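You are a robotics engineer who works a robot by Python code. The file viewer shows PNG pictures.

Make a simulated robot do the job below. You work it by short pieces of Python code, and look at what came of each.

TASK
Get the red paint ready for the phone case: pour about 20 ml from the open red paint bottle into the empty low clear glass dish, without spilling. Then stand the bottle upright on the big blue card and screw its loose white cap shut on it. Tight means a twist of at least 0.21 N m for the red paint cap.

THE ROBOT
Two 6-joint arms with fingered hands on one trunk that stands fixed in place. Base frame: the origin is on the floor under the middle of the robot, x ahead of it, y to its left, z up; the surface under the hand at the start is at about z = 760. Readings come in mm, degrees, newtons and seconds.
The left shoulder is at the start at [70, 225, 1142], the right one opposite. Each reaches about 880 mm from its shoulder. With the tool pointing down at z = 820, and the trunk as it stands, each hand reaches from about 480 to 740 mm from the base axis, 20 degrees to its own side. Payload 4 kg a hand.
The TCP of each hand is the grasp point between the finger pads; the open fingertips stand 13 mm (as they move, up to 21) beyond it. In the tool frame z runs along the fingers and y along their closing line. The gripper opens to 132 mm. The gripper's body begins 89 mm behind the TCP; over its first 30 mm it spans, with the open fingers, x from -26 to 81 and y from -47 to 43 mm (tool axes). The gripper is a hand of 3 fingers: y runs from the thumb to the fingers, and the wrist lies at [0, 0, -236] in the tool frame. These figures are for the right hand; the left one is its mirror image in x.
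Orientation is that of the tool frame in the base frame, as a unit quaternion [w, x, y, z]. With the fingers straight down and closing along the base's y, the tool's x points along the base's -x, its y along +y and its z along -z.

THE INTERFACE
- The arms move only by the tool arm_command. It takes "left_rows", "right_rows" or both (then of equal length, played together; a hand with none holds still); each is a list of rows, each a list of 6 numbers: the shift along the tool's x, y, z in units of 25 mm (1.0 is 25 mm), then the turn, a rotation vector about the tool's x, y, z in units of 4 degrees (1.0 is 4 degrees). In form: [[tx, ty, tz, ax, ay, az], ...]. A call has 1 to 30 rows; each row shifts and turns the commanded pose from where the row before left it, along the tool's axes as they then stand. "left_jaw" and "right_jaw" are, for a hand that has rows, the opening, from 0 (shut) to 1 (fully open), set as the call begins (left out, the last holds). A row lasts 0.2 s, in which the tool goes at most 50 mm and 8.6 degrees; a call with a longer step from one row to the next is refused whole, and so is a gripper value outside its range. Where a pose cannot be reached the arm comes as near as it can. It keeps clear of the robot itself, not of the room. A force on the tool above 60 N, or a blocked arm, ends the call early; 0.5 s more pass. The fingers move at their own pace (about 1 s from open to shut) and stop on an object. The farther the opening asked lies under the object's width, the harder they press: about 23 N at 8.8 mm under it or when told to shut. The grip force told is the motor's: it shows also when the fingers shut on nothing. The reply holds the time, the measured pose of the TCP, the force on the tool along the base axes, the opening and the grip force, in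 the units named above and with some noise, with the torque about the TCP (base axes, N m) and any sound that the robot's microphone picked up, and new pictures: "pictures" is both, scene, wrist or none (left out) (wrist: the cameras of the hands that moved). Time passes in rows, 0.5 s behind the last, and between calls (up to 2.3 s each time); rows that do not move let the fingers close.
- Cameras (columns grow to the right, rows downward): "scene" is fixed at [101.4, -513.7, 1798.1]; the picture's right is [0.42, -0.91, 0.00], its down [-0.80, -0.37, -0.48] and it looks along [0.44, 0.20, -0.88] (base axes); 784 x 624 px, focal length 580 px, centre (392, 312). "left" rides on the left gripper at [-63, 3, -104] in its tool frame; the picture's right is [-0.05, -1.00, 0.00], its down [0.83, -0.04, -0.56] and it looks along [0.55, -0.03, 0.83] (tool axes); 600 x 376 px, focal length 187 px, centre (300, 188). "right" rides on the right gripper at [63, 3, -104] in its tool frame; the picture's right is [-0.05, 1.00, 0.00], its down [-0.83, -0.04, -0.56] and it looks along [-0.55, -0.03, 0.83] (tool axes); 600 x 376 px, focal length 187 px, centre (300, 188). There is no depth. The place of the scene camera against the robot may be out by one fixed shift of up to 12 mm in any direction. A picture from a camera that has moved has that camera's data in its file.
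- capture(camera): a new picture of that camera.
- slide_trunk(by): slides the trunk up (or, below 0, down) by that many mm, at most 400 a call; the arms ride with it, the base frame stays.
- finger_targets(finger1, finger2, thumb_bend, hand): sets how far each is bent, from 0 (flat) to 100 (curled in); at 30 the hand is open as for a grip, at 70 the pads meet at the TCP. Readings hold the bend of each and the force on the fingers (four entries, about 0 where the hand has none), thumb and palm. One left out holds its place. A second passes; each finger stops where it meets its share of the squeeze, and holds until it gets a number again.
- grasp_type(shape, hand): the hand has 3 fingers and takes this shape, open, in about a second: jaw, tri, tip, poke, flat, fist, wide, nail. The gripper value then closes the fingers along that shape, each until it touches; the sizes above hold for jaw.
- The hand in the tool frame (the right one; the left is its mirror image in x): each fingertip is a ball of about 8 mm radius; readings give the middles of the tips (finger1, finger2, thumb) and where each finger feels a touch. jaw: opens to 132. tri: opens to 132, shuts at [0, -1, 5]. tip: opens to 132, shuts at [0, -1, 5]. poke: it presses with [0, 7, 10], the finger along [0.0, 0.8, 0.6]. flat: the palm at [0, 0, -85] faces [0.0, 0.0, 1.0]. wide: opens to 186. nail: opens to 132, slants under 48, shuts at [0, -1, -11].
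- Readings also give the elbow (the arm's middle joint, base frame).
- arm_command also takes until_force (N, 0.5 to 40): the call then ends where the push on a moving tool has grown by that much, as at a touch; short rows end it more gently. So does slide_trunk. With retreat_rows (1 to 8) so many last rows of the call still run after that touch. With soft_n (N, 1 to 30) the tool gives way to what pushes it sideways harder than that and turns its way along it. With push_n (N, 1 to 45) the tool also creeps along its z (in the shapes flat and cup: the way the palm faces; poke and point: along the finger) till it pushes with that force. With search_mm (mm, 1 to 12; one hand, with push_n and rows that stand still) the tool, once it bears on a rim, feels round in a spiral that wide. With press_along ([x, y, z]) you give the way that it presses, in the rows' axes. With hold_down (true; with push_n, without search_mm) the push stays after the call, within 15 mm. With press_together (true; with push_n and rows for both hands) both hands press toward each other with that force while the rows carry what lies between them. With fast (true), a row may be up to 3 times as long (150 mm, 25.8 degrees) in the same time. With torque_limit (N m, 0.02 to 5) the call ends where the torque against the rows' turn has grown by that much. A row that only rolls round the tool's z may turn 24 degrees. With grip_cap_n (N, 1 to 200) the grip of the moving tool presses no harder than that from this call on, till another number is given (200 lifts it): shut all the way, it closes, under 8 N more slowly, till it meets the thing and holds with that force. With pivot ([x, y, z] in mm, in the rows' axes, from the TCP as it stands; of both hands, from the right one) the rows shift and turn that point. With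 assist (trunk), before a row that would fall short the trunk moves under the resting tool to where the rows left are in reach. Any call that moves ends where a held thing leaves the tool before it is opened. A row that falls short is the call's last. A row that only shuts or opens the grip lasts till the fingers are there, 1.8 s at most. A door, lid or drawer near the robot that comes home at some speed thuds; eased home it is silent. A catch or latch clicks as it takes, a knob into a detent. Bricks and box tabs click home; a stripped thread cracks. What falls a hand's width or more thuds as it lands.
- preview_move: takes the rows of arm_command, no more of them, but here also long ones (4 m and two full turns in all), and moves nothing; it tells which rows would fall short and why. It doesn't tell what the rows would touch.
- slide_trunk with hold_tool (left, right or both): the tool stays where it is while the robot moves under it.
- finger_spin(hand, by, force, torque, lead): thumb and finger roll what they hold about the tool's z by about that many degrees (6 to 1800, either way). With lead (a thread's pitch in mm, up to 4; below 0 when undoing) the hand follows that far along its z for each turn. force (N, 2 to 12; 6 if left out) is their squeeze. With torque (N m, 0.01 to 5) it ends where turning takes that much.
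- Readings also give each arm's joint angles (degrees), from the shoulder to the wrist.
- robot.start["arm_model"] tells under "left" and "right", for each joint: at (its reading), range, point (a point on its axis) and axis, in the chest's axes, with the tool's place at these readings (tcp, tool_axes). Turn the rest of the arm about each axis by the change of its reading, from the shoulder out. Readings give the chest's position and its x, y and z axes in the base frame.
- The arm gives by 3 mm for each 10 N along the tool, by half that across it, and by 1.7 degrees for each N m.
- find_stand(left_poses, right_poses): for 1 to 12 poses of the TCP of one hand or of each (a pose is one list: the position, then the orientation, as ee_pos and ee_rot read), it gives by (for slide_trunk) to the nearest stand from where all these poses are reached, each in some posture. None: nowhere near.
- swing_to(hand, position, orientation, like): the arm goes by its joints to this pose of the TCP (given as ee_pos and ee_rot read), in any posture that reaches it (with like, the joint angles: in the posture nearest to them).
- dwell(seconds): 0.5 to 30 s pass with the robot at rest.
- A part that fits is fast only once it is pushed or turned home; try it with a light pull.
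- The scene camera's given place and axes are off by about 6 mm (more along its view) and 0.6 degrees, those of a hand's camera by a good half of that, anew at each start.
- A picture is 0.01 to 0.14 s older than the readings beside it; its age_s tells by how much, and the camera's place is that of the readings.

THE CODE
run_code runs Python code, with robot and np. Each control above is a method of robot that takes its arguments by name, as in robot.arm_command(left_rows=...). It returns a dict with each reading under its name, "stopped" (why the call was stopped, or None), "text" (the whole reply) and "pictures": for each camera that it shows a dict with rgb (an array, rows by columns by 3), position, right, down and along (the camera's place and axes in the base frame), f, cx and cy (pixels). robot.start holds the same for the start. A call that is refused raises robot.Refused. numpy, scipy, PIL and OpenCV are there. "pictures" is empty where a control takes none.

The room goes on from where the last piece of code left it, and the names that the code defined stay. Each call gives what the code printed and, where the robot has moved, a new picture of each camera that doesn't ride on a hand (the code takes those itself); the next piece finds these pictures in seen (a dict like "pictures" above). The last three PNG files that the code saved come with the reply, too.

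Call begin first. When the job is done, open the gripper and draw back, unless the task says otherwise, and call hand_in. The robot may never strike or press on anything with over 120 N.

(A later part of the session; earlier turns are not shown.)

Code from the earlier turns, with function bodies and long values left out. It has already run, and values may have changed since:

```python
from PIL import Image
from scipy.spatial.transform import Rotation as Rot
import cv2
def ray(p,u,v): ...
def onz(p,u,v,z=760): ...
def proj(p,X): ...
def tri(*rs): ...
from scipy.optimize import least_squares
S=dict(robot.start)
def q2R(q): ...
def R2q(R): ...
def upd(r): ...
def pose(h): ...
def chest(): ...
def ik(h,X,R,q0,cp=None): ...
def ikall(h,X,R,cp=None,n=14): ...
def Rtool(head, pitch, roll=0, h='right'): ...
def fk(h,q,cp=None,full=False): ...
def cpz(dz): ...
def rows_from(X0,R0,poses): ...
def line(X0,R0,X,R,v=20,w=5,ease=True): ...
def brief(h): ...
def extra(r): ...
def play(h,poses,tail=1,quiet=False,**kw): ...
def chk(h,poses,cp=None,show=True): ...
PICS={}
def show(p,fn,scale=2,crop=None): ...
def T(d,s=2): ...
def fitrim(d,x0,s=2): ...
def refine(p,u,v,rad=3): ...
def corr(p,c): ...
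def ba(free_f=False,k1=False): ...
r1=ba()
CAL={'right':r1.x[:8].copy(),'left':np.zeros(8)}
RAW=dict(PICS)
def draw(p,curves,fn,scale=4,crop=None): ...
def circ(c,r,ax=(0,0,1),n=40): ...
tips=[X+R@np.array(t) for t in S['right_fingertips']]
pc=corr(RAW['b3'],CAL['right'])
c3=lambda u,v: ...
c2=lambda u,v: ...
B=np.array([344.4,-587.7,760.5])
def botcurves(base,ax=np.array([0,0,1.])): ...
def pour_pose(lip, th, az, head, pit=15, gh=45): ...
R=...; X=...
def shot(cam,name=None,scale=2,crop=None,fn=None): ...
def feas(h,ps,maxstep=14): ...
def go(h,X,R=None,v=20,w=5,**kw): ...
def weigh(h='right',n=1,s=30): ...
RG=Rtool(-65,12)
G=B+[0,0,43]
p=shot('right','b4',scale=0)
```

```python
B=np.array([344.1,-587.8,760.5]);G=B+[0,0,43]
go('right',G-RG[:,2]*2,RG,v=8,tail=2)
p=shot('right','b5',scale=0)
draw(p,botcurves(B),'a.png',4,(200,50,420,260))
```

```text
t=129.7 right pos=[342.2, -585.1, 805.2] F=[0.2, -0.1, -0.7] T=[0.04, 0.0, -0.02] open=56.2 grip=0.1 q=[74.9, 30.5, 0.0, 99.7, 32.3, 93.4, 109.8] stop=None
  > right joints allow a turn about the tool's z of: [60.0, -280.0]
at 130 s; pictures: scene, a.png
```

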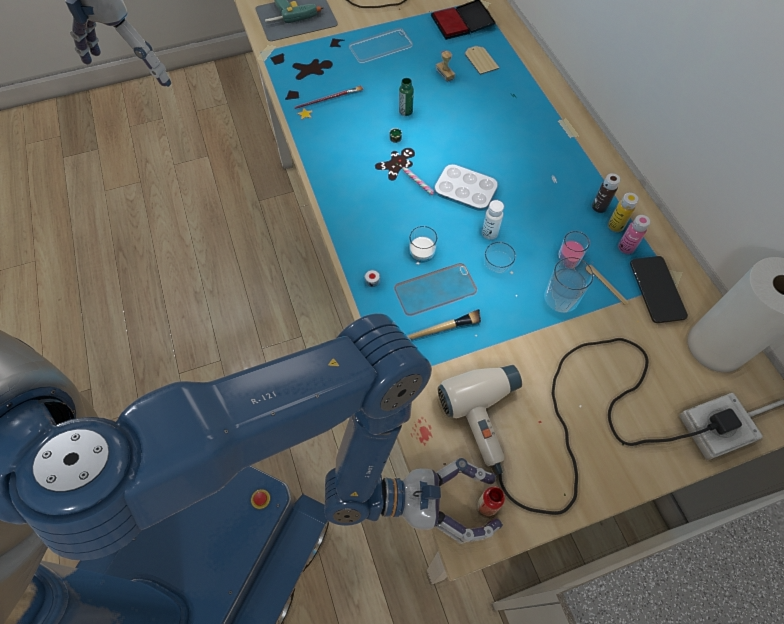

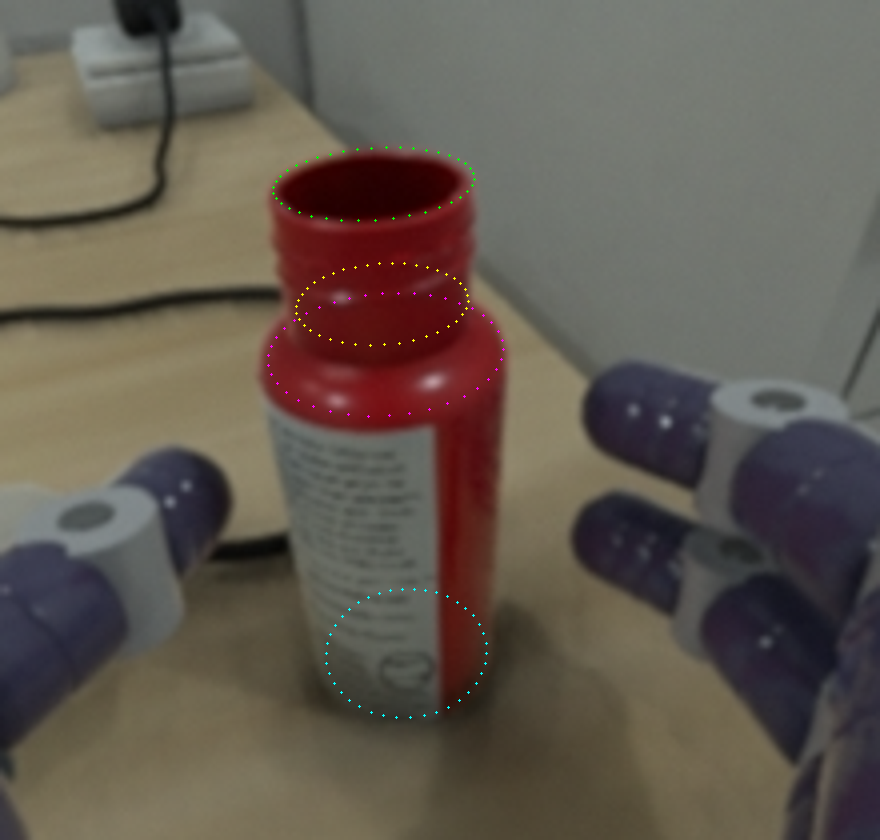

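```python
r=upd(robot.arm_command(right_rows=[[0]*6]*8,right_jaw=0,grip_cap_n=6))
print(r['text'])
p=shot('right','b6',scale=0)
draw(p,botcurves(B),'a.png',4,(200,50,420,260))
```

```text
time_s: 132.7
left_ee_pos: [661.1, 225.6, 1146.5]
left_ee_rot: [0.001, 0.0, 1.0, 0.0]
left_wrist_force: [0.0, -0.6, -0.4]
left_mean force: [0.03, 0.06, -0.01]
left_wrist_torque: [0.0, -0.01, -0.01]
left_opening: 131.9
left_gripper_force: 0.0
left_shape: jaw
left_bend: [30.0, 30.0, 30.0]
left_finger forces: [0.1, 0.0, 0.0, 0.0, 0.0, 0.0]
left_fingertips: [[-12.6, 74.3, 5.3], [11.7, 74.5, 4.6], [0.2, -75.0, 4.5]]
left_joint angles: [134.0, 0.0, 0.0, 62.0, 0.0, -71.0, 90.0]
left_elbow: [324.3, 225.3, 1463.0]
right_ee_pos: [342.1, -584.9, 805.3]
right_ee_rot: [0.338, 0.656, -0.417, 0.531]
right_wrist_force: [0.4, 0.1, -0.1]
right_mean force: [0.02, 0.18, 0.14]
right_wrist_torque: [0.04, 0.02, -0.01]
right_opening: 30.7
right_gripper_force: 6.2
right_shape: jaw
right_bend: [60.0, 60.0, 61.0]
right_finger forces: [2.4, 3.1, 0.0, 0.0, 5.7, 0.0]
right_fingertips: [[11.8, 23.8, 5.0], [-11.6, 24.0, 5.0], [0.1, -23.6, 3.6]]
right_touch: [[10.4, 18.0, 3.3], [-11.0, 17.3, 7.2], [-0.4, -17.6, 3.6]]
right_joint angles: [74.9, 30.5, 0.0, 99.8, 32.3, 93.4, 109.8]
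right_elbow: [326.2, -389.3, 1159.2]
right joints allow a turn about the tool's z of: [60.0, -280.0]
trunk travel left (down, up): [-795.0, 45.0]
chest position: [23.5, 0.5, 1260.5]
chest axes: [[0.9998, 0.0, -0.0192], [0.0, 1.0, 0.0], [0.0192, 0.0, 0.9998]]
at 133 s; pictures: scene, a.png
```

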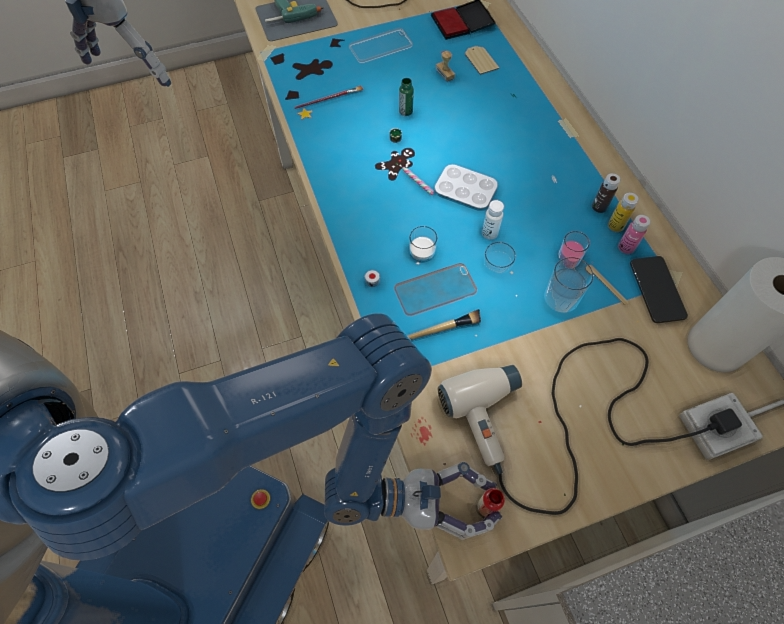

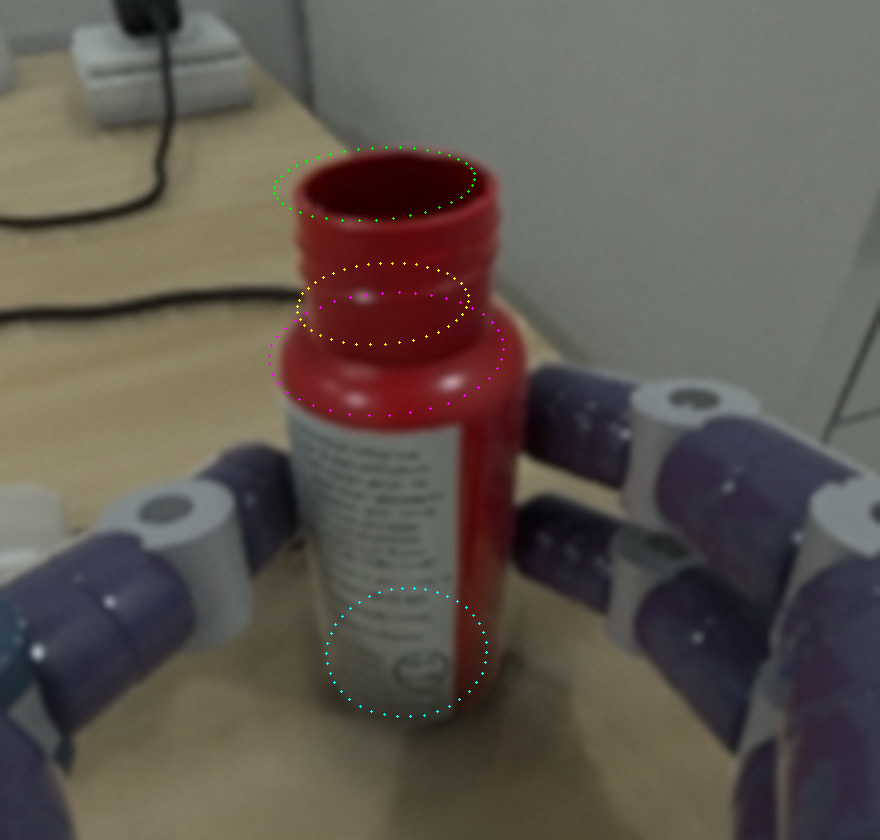

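```python
r=upd(robot.arm_command(right_rows=[[0]*6]*4,right_jaw=0,grip_cap_n=12))
print(S['right_finger forces'],S['right_touch'])
X,R=pose('right'); GRASP=(X.copy(),R.copy())
p=shot('right','b7',scale=4,crop=(200,50,420,260),fn='a.png')
go('right',X+[0,0,15],R,v=4)
go('right',X+[0,0,70],R,v=12)
print(S['right_finger forces'],S['right_touch'])
w1=weigh(n=6)
p=shot('right','b8',scale=4,crop=(200,50,420,260),fn='b.png')
print(S['right_finger forces'],S['right_touch'])
```

```text
[5.0, 5.6, 0.0, 0.0, 10.5, 0.1] [[10.2, 18.6, 3.2], [-11.4, 18.2, 6.3], [0.2, -17.1, 3.1]]
t=135.4 right pos=[342.8, -586.6, 818.7] F=[-0.1, 0.5, -1.3] T=[0.02, -0.02, -0.02] open=29.6 grip=12.1 q=[78.0, 32.7, 0.0, 103.0, 30.4, 95.0, 108.5] stop=None
  > right joints allow a turn about the tool's z of: [60.0, -270.0]
t=137.8 right pos=[340.9, -585.0, 876.4] F=[-0.7, 0.4, -0.8] T=[0.0, -0.04, -0.02] open=29.6 grip=12.0 q=[89.8, 43.6, 0.0, 114.7, 21.3, 101.6, 100.1] stop=None
  > right joints allow a turn about the tool's z of: [70.0, -270.0]
[4.3, 5.5, 0.0, 0.0, 9.7, 0.0] [[10.5, 16.8, 1.6], [-11.0, 16.8, 6.2], [-0.1, -16.0, 3.1]]
mean force [[0.0, 0.03, -0.71], [0.02, 0.0, -0.81], [0.06, 0.02, -0.77], [-0.04, 0.02, -0.77], [-0.03, 0.01, -0.74], [-0.01, 0.0, -0.71]] [0.0, 0.013, -0.752]
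[4.3, 5.6, 0.0, 0.0, 9.7, 0.0] [[10.9, 16.7, 1.9], [-11.2, 16.8, 5.7], [-0.1, -16.9, 2.7]]
at 318 s; pictures: scene, a.png, b.png
```

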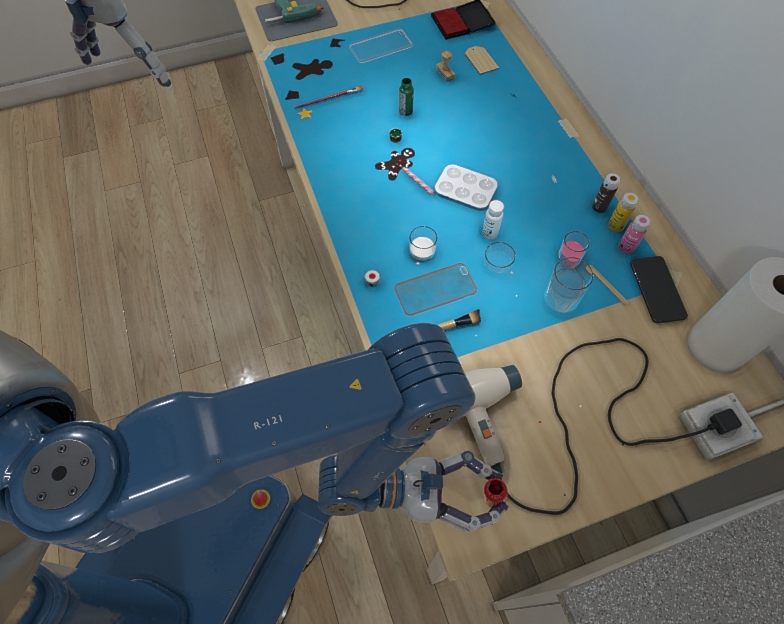

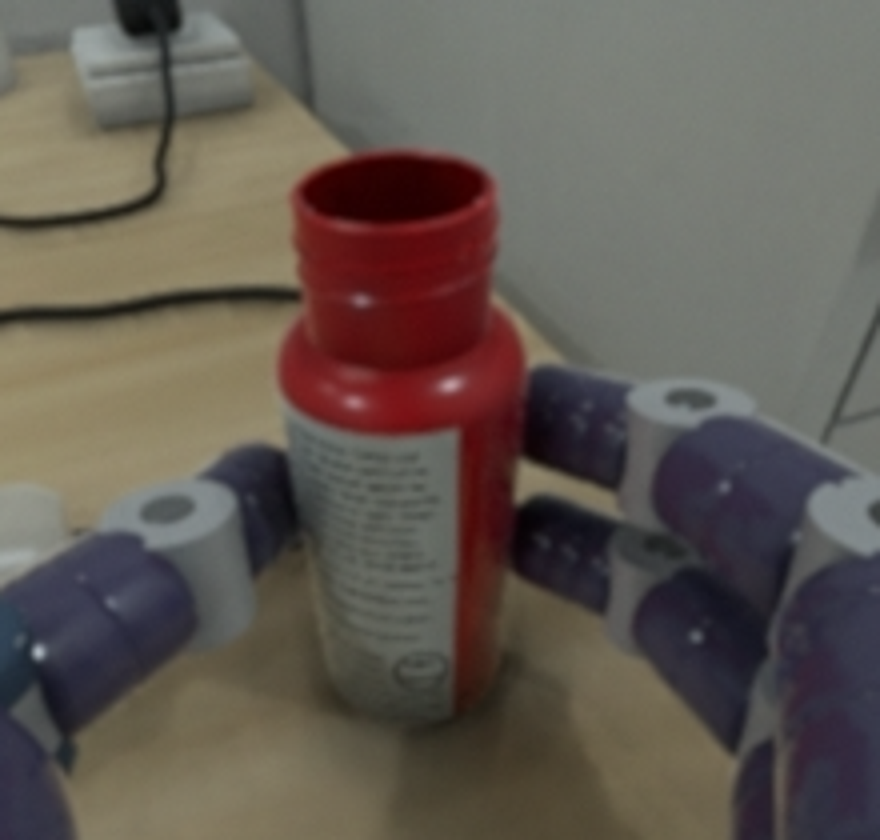

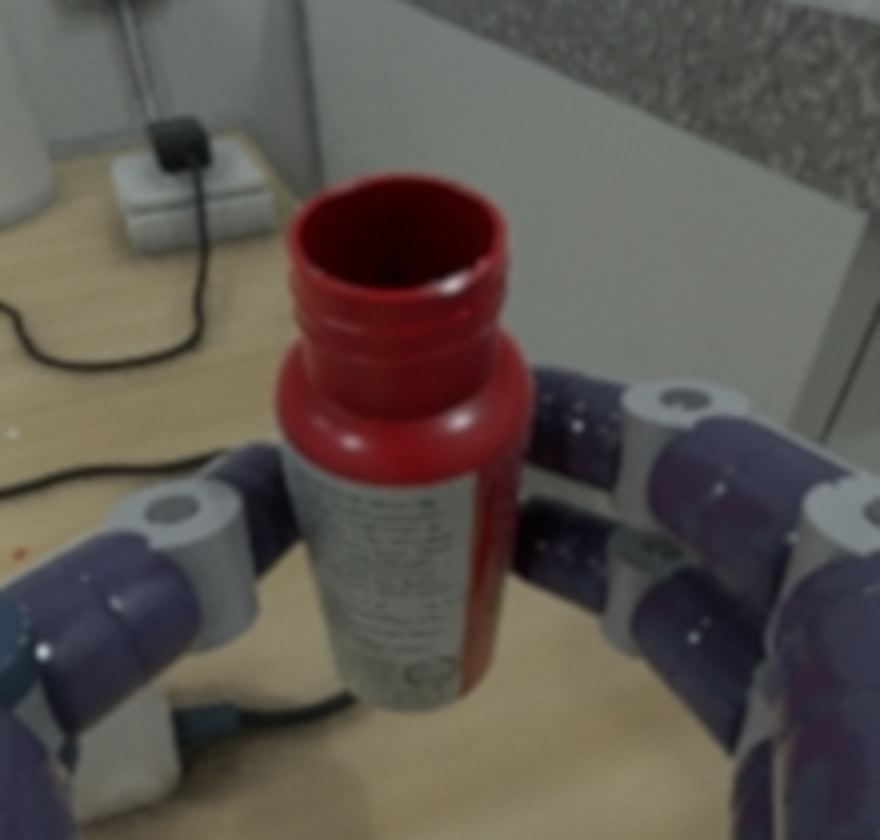

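```python
def raydist_axis(o,d,c,ax):
    n=np.cross(d,ax); return abs((c-o)@n)/np.linalg.norm(n)
def circ_res(p,uv,c,r,ax):
    P=proj(p,circ(c,r,ax,n=180)); dd=np.linalg.norm(P-uv,axis=1); i=dd.argmin()
    a,b=P[i-1],P[(i+1)%180]; t=(b-a)/np.linalg.norm(b-a)
    e=np.array(uv)-P[i]; return t[0]*e[1]-t[1]*e[0]
HB=92.3;RB=17.3;RN=12.0
def fitbot(p,rim,side,bot,x0,tf=lambda u,v:(200+u/4,50+v/4),neck=[]):
    def f(v):
        m=v[:3];ax=np.array([v[3],v[4],1.]);ax/=np.linalg.norm(ax);o=[]
        for a in rim:o.append(circ_res(p,tf(*a),m,RN,ax))
        for a in bot:o.append(circ_res(p,tf(*a),m-ax*(HB-1),RB-.7,ax))
        for a in side:o.append((raydist_axis(*ray(p,*tf(*a)),m,ax)-RB)*1.6)
        for a in neck:o.append((raydist_axis(*ray(p,*tf(*a)),m,ax)-RN)*1.6)
        return o
    r=least_squares(f,np.r_[x0,0,0]);ax=np.array([r.x[3],r.x[4],1.]);ax/=np.linalg.norm(ax)
    return r.x[:3],ax,np.round(r.fun,1)
m7=fitbot(PICS['b7'],[(292,200),(498,187),(395,150),(397,226)],[(281,390),(525,380),(305,560),(512,560),(318,660),(503,660)],[(415,722)],B+[0,0,92])
print(m7,GRASP[1].T@(m7[0]-GRASP[0]),GRASP[1].T@m7[1])
X,R=pose('right')
m8=fitbot(PICS['b8'],[(290,238),(508,225),(400,174),(400,296)],[(278,415),(533,405),(313,580),(508,580),(333,665),(494,655)],[(410,711)],X+[0,0,50])
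print(m8,R.T@(m8[0]-X),R.T@m8[1])
def botcurves(base,ax=np.array([0,0,1.])):
    return [circ(base+ax*HB,RN,ax),circ(base+ax*75,11.5,ax),circ(base+ax*68,RB,ax),circ(base+ax*1,RB-.7,ax)]
draw(PICS['b8'],botcurves(m8[0]-HB*m8[1],m8[1]),'a.png',4,(200,50,420,260))
```

```text
(array([ 340.31, -585.32,  853.67]), array([-0.02,  0.  ,  1.  ]), array([ 0.2, -0.1, -0.5, -0.1, -1.5, -0.8, -0.3,  0.6,  1.1,  2.1,  1.6])) [ 47.23   1.85 -10.43] [ 0.98  0.02 -0.22]
(array([ 336.82, -577.65,  921.52]), array([-0.08,  0.14,  0.99]), array([ 0. , -0.1, -0.2, -0.1, -0.2, -0. ,  0. ,  0.3,  0.6,  0. , -0.1])) [ 42.47   0.59 -17.64] [ 0.93  0.02 -0.36]
at 318 s; pictures: a.png
```

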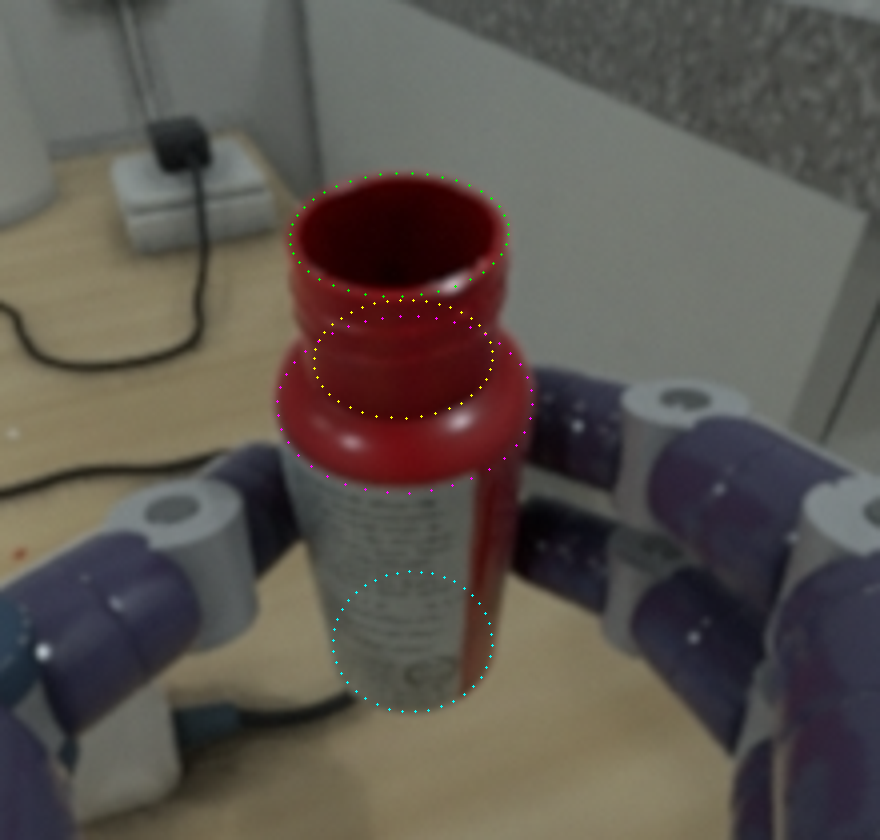

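```python
def align(a,b):
    a=a/np.linalg.norm(a);v=np.cross(a,b);s=np.linalg.norm(v)
    return Rot.from_rotvec(v/s*np.arctan2(s,a@b)).as_matrix() if s>1e-9 else np.eye(3)
mt=R.T@(m8[0]-X);at=R.T@m8[1];bt=mt-HB*at
R2=align(m8[1],np.array([0,0,1.]))@R
Bn=np.array([338,-583,760.5])
go('right',Bn+[0,0,12]-R2@bt,R2,v=12,w=2)
p=shot('right','b9',scale=0)
X,R=pose('right')
draw(p,botcurves(X+R@bt,R@at),'a.png',4,(200,50,420,260))
def onx(p,u,v,x,X,R):
    o,d=ray(p,u,v);o=R.T@(o-X);d=R.T@d;return o+d*(x-o[0])/d[0]
print('f1 distal joint',onx(p,371.2,149.8,21,X,R),'f1 mid joint',onx(p,422.5,177.5,22,X,R),'thumb distal',onx(p,243,177.5,10,X,R))
show(p,'b.png',2)
```

```text
t=319.4 right pos=[337.8, -583.5, 818.0] F=[0.3, 0.4, -1.6] T=[0.02, 0.02, 0.01] open=29.6 grip=11.9 q=[85.4, 40.2, 0.0, 109.5, 22.1, 89.5, 101.9] stop=None
  > right joints allow a turn about the tool's z of: [70.0, -270.0]
f1 distal joint [ 21.    37.28 -13.51] f1 mid joint [ 22.    46.23 -44.92] thumb distal [ 10.   -31.48 -17.05]
at 319 s; pictures: scene, a.png, b.png
```

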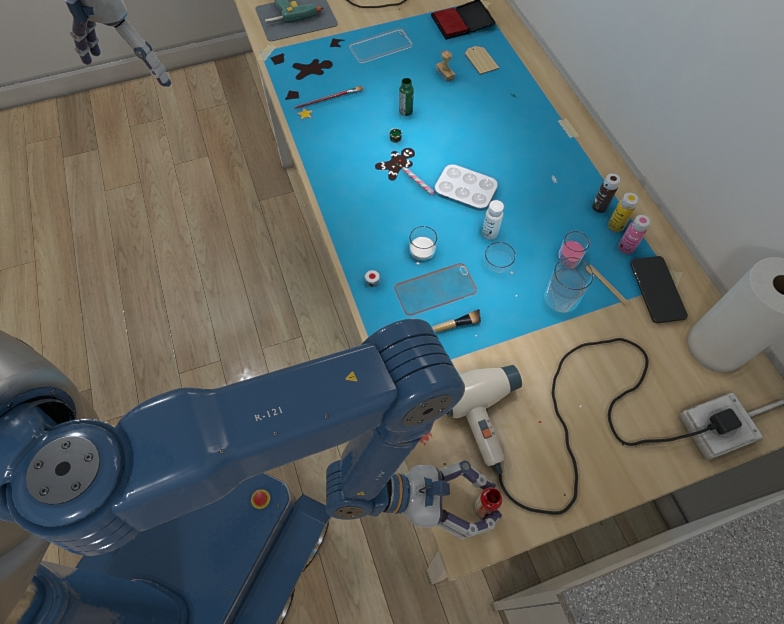

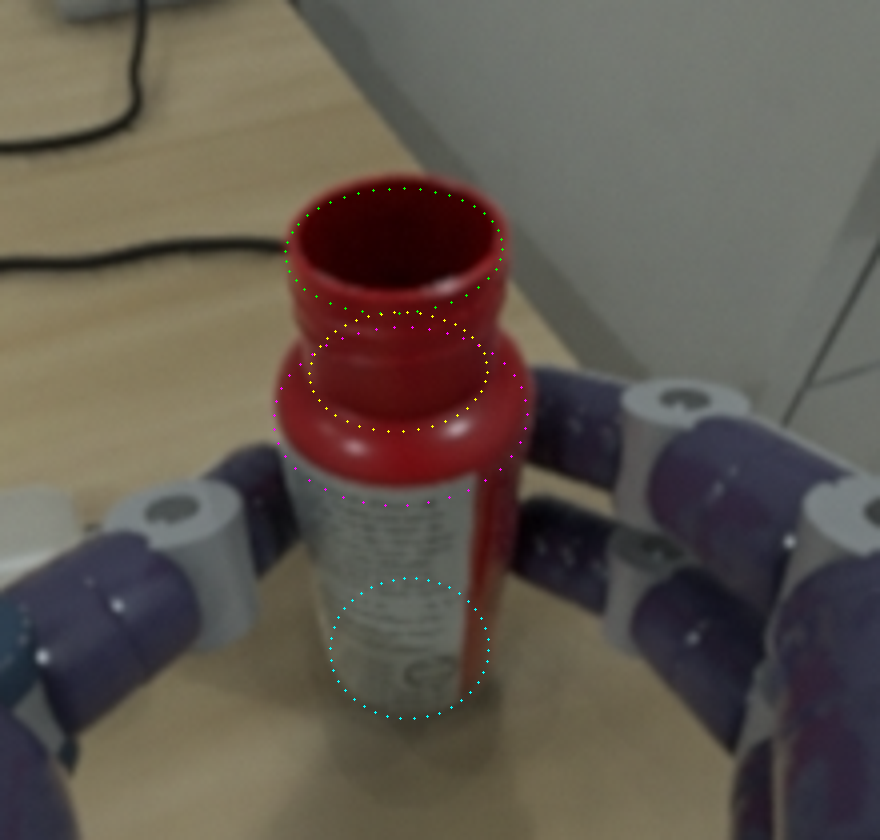

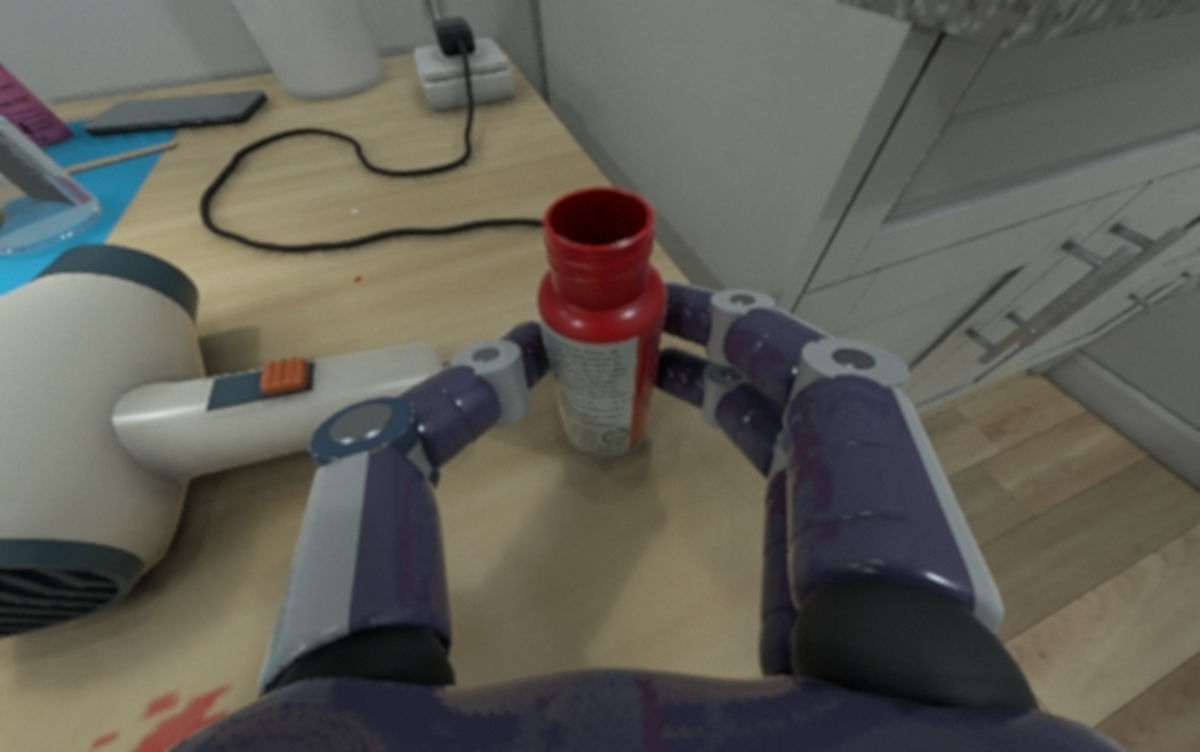

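```python
r=upd(robot.dwell(seconds=1))
pr=robot.capture(camera='right')['pictures']['right'];X,R=pose('right')
MOUNT={'right':(R.T@(pr['position']-X),R.T@np.stack([pr['right'],pr['down'],pr['along']],1))}
print(MOUNT)
go('right',X+[0,0,-9],R,v=4)
ims=[]
for i in range(3):
    p=shot('right',f'c{i}',scale=0);ims.append(p['rgb'][80:240,255:345])
    if i<2: upd(robot.dwell(seconds=30))
    print(S['right_mean force'],S['right_touch'],S['right_opening'])
Image.fromarray(np.hstack(ims)).resize((270*4,160*4),Image.BICUBIC).save('a.png')
```

```text
{'right': (array([  62.94,    3.05, -102.73]), array([[-0.05, -0.83, -0.55],
       [ 1.  , -0.04, -0.03],
       [ 0.  , -0.55,  0.83]]))}
t=321.7 right pos=[337.6, -584.0, 809.8] F=[-0.5, -0.4, -1.1] T=[-0.03, 0.01, -0.04] open=29.6 grip=12.0 q=[83.6, 38.6, 0.0, 107.7, 23.3, 88.4, 103.3] stop=None
  > right joints allow a turn about the tool's z of: [70.0, -270.0]
[-0.04, -0.02, -0.77] [[10.4, 17.2, 2.1], [-11.4, 16.7, 5.9], [0.4, -16.3, 2.9]] 29.6
[-0.04, 0.0, -0.73] [[11.1, 16.8, 2.1], [-10.3, 17.1, 5.5], [0.0, -16.2, 3.5]] 29.6
[-0.04, 0.0, -0.73] [[11.1, 16.8, 2.1], [-10.3, 17.1, 5.5], [0.0, -16.2, 3.5]] 29.6
at 382 s; pictures: scene, a.png
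```

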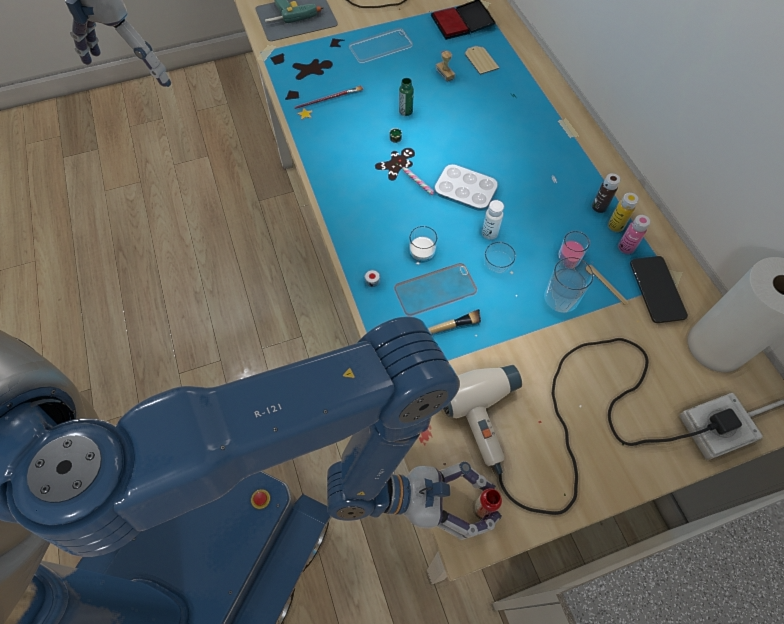

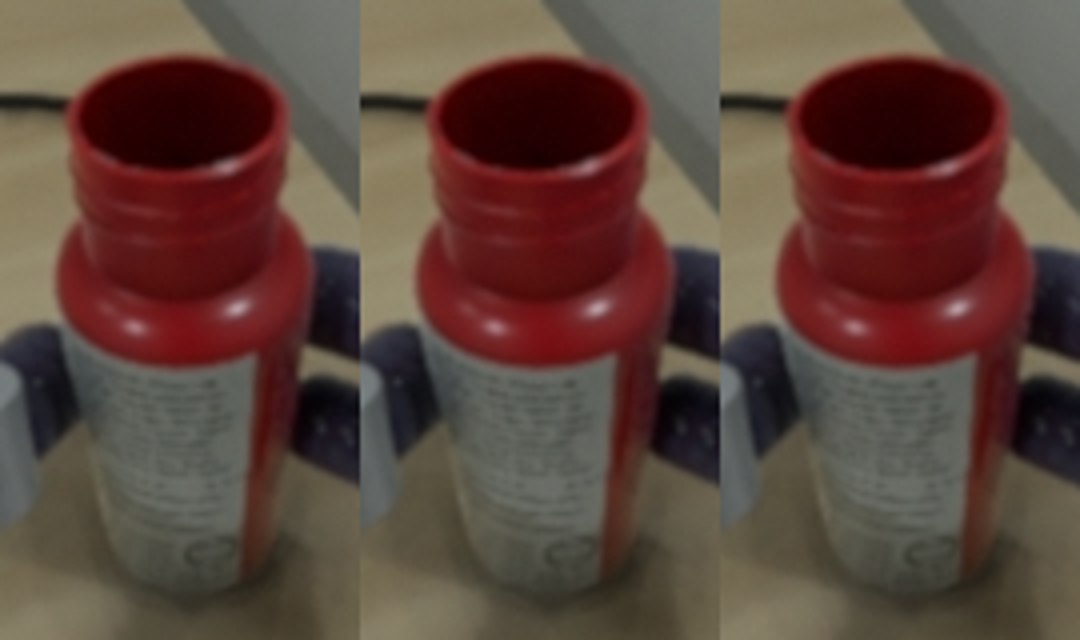

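```python
X,R=pose('right')
r=play('right',[(X+[0,0,-0.7*i],R) for i in range(1,11)],tail=0,until_force=1.2)
r=upd(robot.dwell(seconds=3));print(S['right_mean force'],S['right_ee_pos'])
```

```text
t=383.6 right pos=[339.8, -582.7, 805.7] F=[0.3, -0.4, -0.7] T=[0.01, 0.01, 0.0] open=29.6 grip=12.1 q=[82.8, 37.4, 0.0, 106.9, 24.2, 88.0, 104.0] stop=stopped in row 7 (right hand): the force on the tool changed by as much as was asked; the commanded pose now lies on the row's line, as far along as the tool got
  > right joints allow a turn about the tool's z of: [70.0, -270.0] | stopped in row 7 (right hand): the force on the tool changed by as much as was asked; the commanded pose now lies on the row's line, as far along as the tool got
[0.09, -0.09, -0.69] [339.7, -582.8, 805.6]
at 387 s; pictures: scene
```

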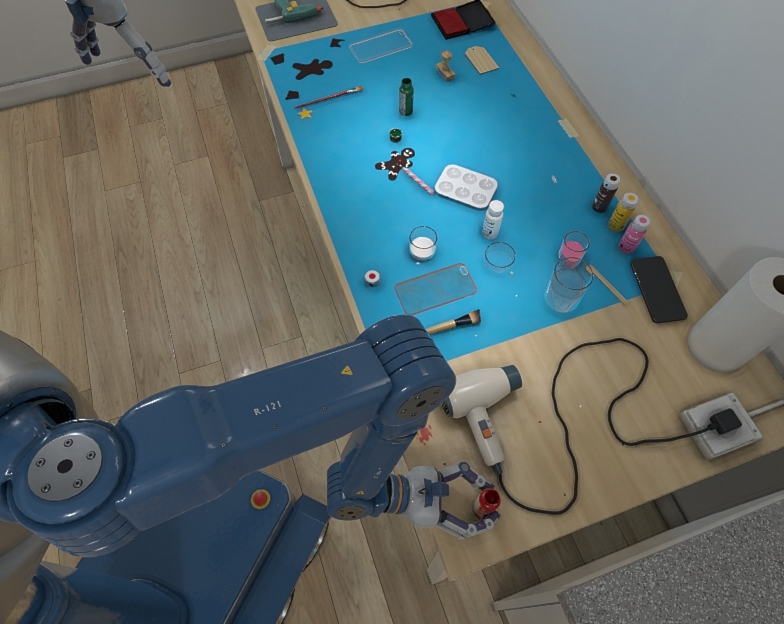

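```python
def step(h,d,tail=0,**kw):
    R=pose(h)[1]
    return upd(robot.arm_command(**{h+'_rows':[list(map(float,np.r_[R.T@np.array(d,float)/25,0,0,0]))]+[[0.]*6]*tail},**kw))
for i in range(12):
    step('right',[0,0,-.5]); upd(robot.dwell(seconds=2))
    print(S['right_ee_pos'],S['right_mean force'])
    if S['right_mean force'][2]>0: break
shot('right','c3',4,(200,50,420,260),'a.png');
```

```text
[339.6, -583.2, 805.4] [0.0, -0.06, -0.89]
[339.6, -583.2, 805.4] [0.16, -0.08, -0.84]
[339.3, -583.2, 805.1] [0.48, -0.94, 2.29]
at 394 s; pictures: scene, a.png
```

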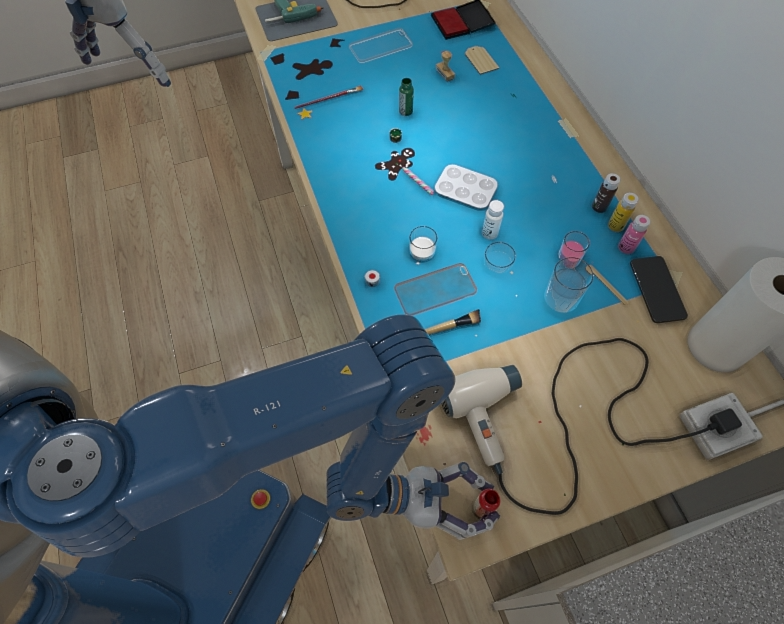

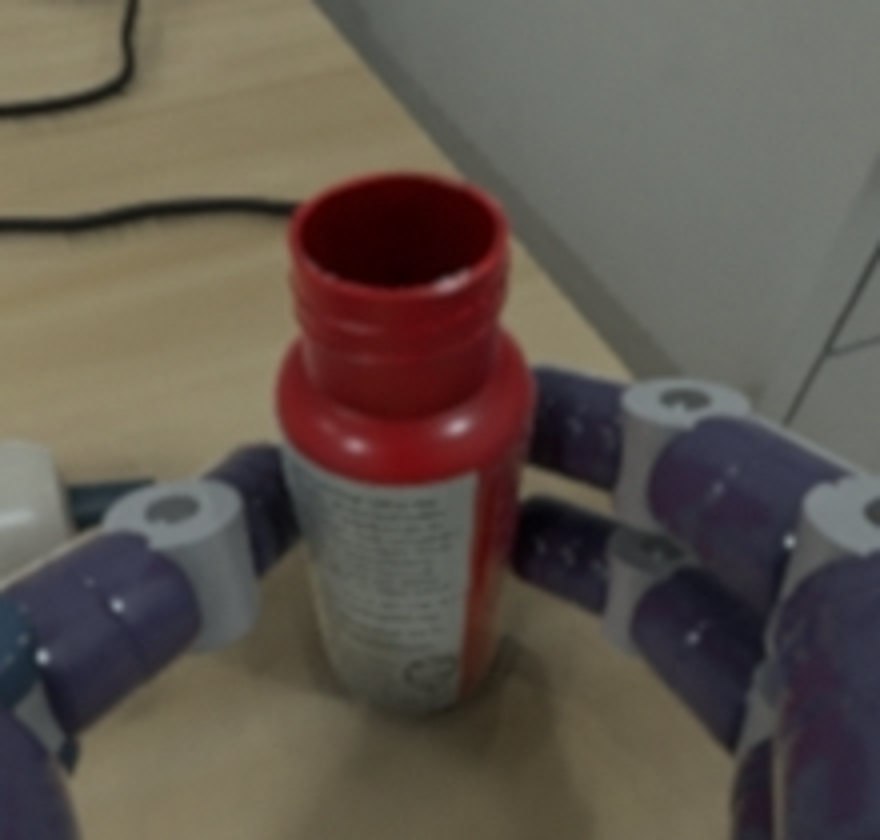

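```python
r=upd(robot.arm_command(right_rows=[[0]*6]*6,right_jaw=0.40))
print(brief('right'))
shot('right','c4',4,(200,50,420,260),'a.png')
X,R=pose('right')
RG=Rtool(-65,2)
go('right',np.array([X[0],X[1],803.])-RG[:,2]*5,RG,v=5,w=2.5,tail=3)
p=shot('right','c5',4,(200,40,420,250),'b.png')
```

```text
t=395.7 right pos=[339.2, -583.3, 804.6] F=[0.0, 0.8, -0.6] T=[0.0, 0.01, -0.02] open=53.0 grip=0.1 q=[82.4, 37.2, 0.0, 106.7, 24.4, 87.9, 104.3] stop=None
t=398.4 right pos=[336.4, -580.1, 802.8] F=[0.2, 1.0, 0.3] T=[0.01, 0.02, 0.0] open=53.0 grip=0.1 q=[66.4, 24.0, 0.0, 91.2, 42.3, 99.1, 113.0] stop=None
  > right joints allow a turn about the tool's z of: [60.0, -280.0]
at 398 s; pictures: scene, a.png, b.png
```

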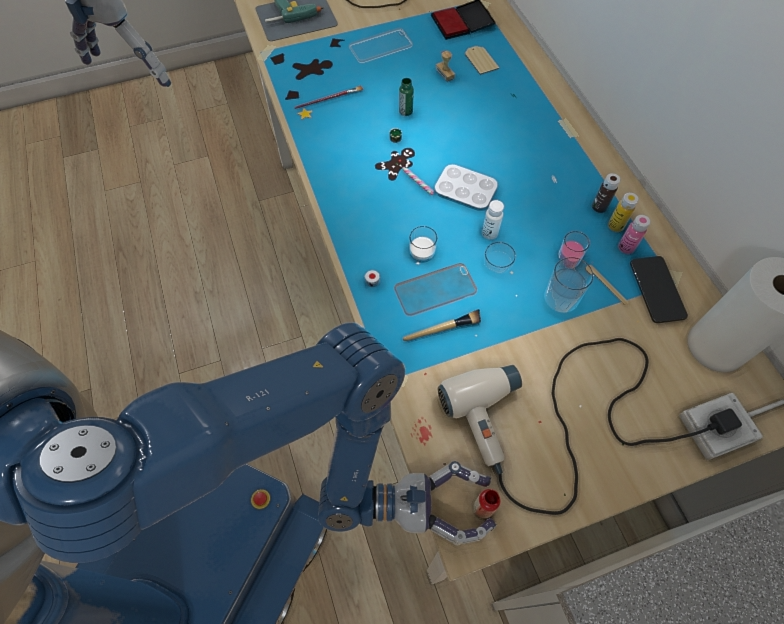

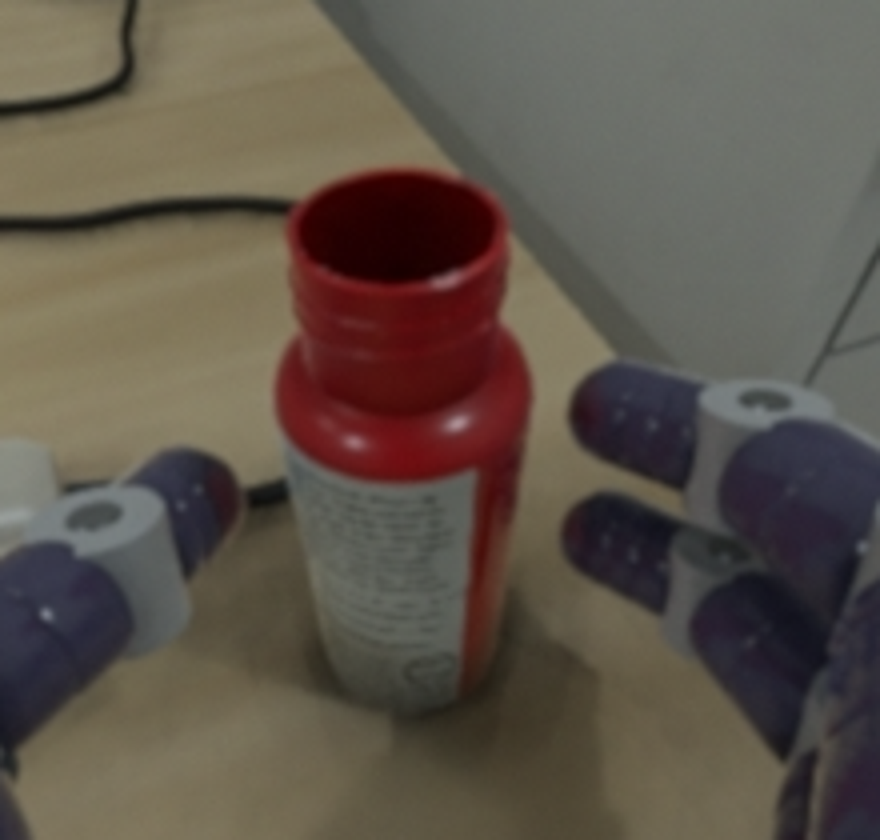

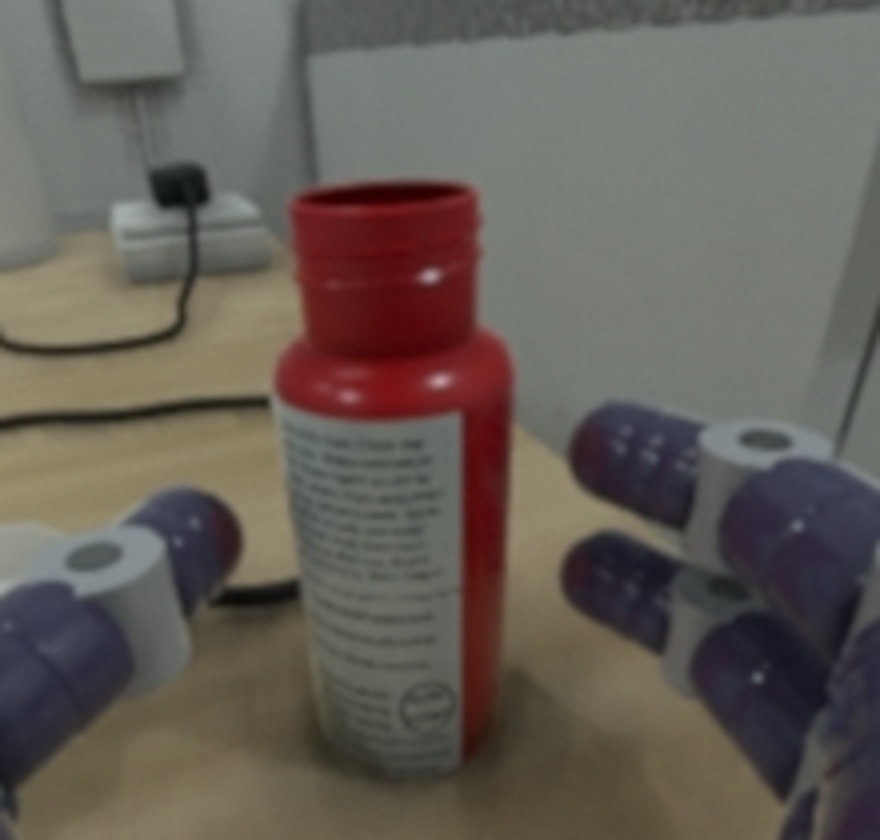

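```python
D=[('c5',(200,40),[(291,205),(479,193),(385,182),(387,207)],[(274,400),(515,385),(300,600),(503,600),(316,720),(496,720)],[(410,773)]),
   ('c4',(200,50),[(287,235),(508,222),(398,169),(398,292)],[(276,410),(532,395),(312,580),(507,580),(331,665),(493,655)],[(410,710)])]
ez=np.array([0,0,1.])
def f(v):
    o=[]
    for k,og,rim,side,bot in D:
        p=PICS[k];tf=lambda u,w:(og[0]+u/4,og[1]+w/4)
        for a in rim:o.append(circ_res(p,tf(*a),[v[0],v[1],v[2]],v[4],ez))
        for a in bot:o.append(circ_res(p,tf(*a),[v[0],v[1],761.3],v[3]-.7,ez))
        for a in side:o.append((raydist_axis(*ray(p,*tf(*a)),np.r_[v[:2],800],ez)-v[3])*1.6)
    return o
r=least_squares(f,[339,-583,853,17.3,12]);print(r.x,r.fun.round(1))
X,R=pose('right');print(R.T@(np.r_[r.x[:2],803]-X))
```

```text
[ 338.25 -583.43  851.84   17.81   12.34] [ 0.3  0.7 -0.3 -0.2  0.8 -0.3  0.4  0.8 -0.4  1.5 -1.1 -0.4  0.2  0.3 -0.7  0.4 -0.8 -0.4 -0.5  0.5 -0.5 -0.1]
[ 0.34 -0.26  3.79]
at 398 s; pictures: none, as the robot has not moved
```

```python
HB=91.5;RB=17.7;RN=12.3
r=upd(robot.arm_command(right_rows=[[0]*6]*8,right_jaw=0,grip_cap_n=6))
print(S['right_finger forces'],S['right_touch'],S['right_mean force'])
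ims=[shot('right','d0',scale=0)['rgb'][70:240,255:345]]
r=upd(robot.arm_command(right_rows=[[0]*6]*5,right_jaw=0,grip_cap_n=14))
print(S['right_finger forces'],S['right_touch'],S['right_mean force'])
ims.append(shot('right','d1',scale=0)['rgb'][70:240,255:345])
X,R=pose('right');GRASP=(X.copy(),R.copy())
go('right',X+[0,0,6],R,v=2)
upd(robot.dwell(seconds=10))
print(S['right_finger forces'],S['right_touch'],S['right_mean force'])
ims.append(shot('right','d2',scale=0)['rgb'][70:240,255:345])
Image.fromarray(np.hstack(ims)).resize((270*4,170*4),Image.BICUBIC).save('a.png')
```

```text
[2.0, 2.6, 0.1, 0.0, 5.1, 0.0] [[12.2, 16.9, 6.1], [-10.2, 17.3, 6.0], [0.0, -17.3, 3.2]] [0.09, 0.03, 0.02]
[5.5, 6.7, 0.0, 0.1, 12.3, 0.0] [[11.5, 16.5, 6.8], [-11.0, 16.5, 5.9], [0.6, -16.7, 3.1]] [0.08, 0.14, -0.14]
t=403.5 right pos=[335.6, -580.4, 809.6] F=[-0.6, -0.2, -0.6] T=[0.02, -0.02, 0.02] open=30.4 grip=14.7 q=[67.8, 24.8, 0.0, 93.0, 41.4, 99.9, 112.9] stop=None
  > right joints allow a turn about the tool's z of: [60.0, -280.0]
[6.1, 6.8, 0.1, 0.0, 12.8, 0.0] [[12.2, 17.5, 4.9], [-11.3, 17.8, 6.2], [-0.3, -17.4, 3.1]] [-0.04, -0.06, -0.68]
at 414 s; pictures: scene, a.png
```

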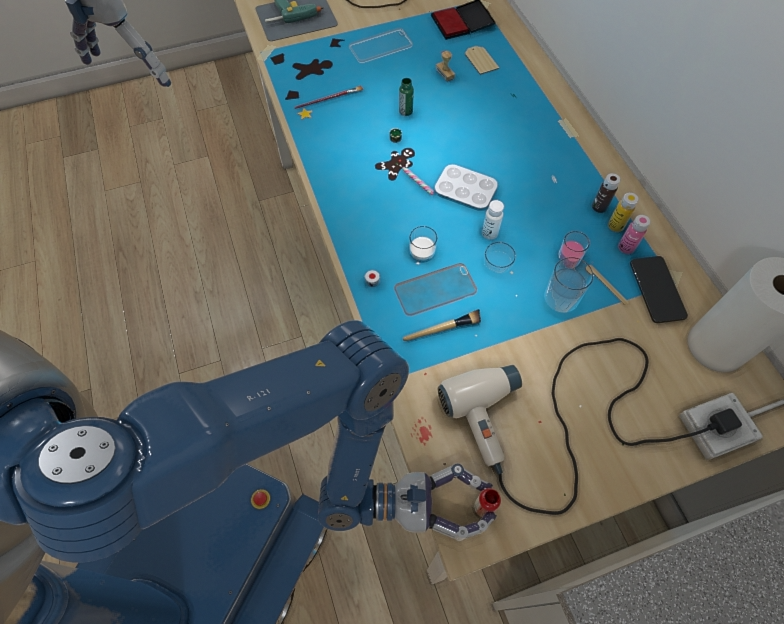

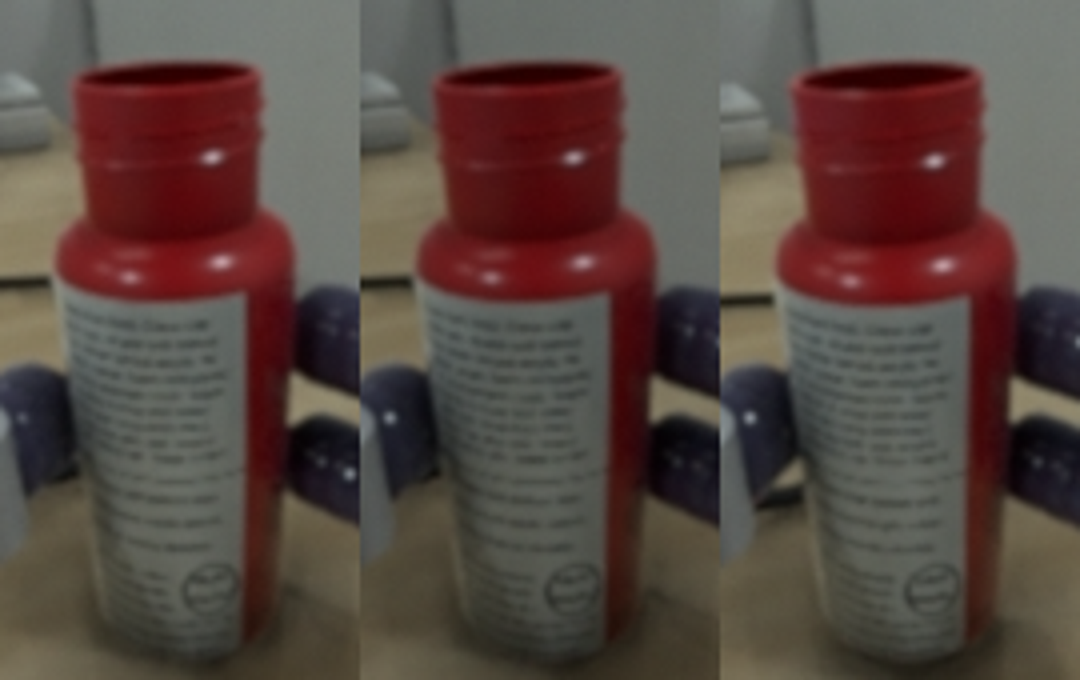

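```python
w2=weigh(n=3)
print(S['right_finger forces'],S['right_touch'])
ims.append(shot('right','d3',scale=0)['rgb'][70:240,255:345])
Image.fromarray(np.hstack(ims[1:])).resize((270*4,170*4),Image.BICUBIC).save('a.png')
```

```text
mean force [[0.03, 0.0, -0.73], [0.02, 0.03, -0.74], [0.03, -0.05, -0.7]] [0.027, -0.007, -0.723]
[6.3, 6.6, 0.0, 0.0, 12.8, 0.1] [[11.7, 17.6, 4.8], [-11.1, 16.7, 5.5], [0.8, -16.8, 2.6]]
at 504 s; pictures: scene, a.png
```

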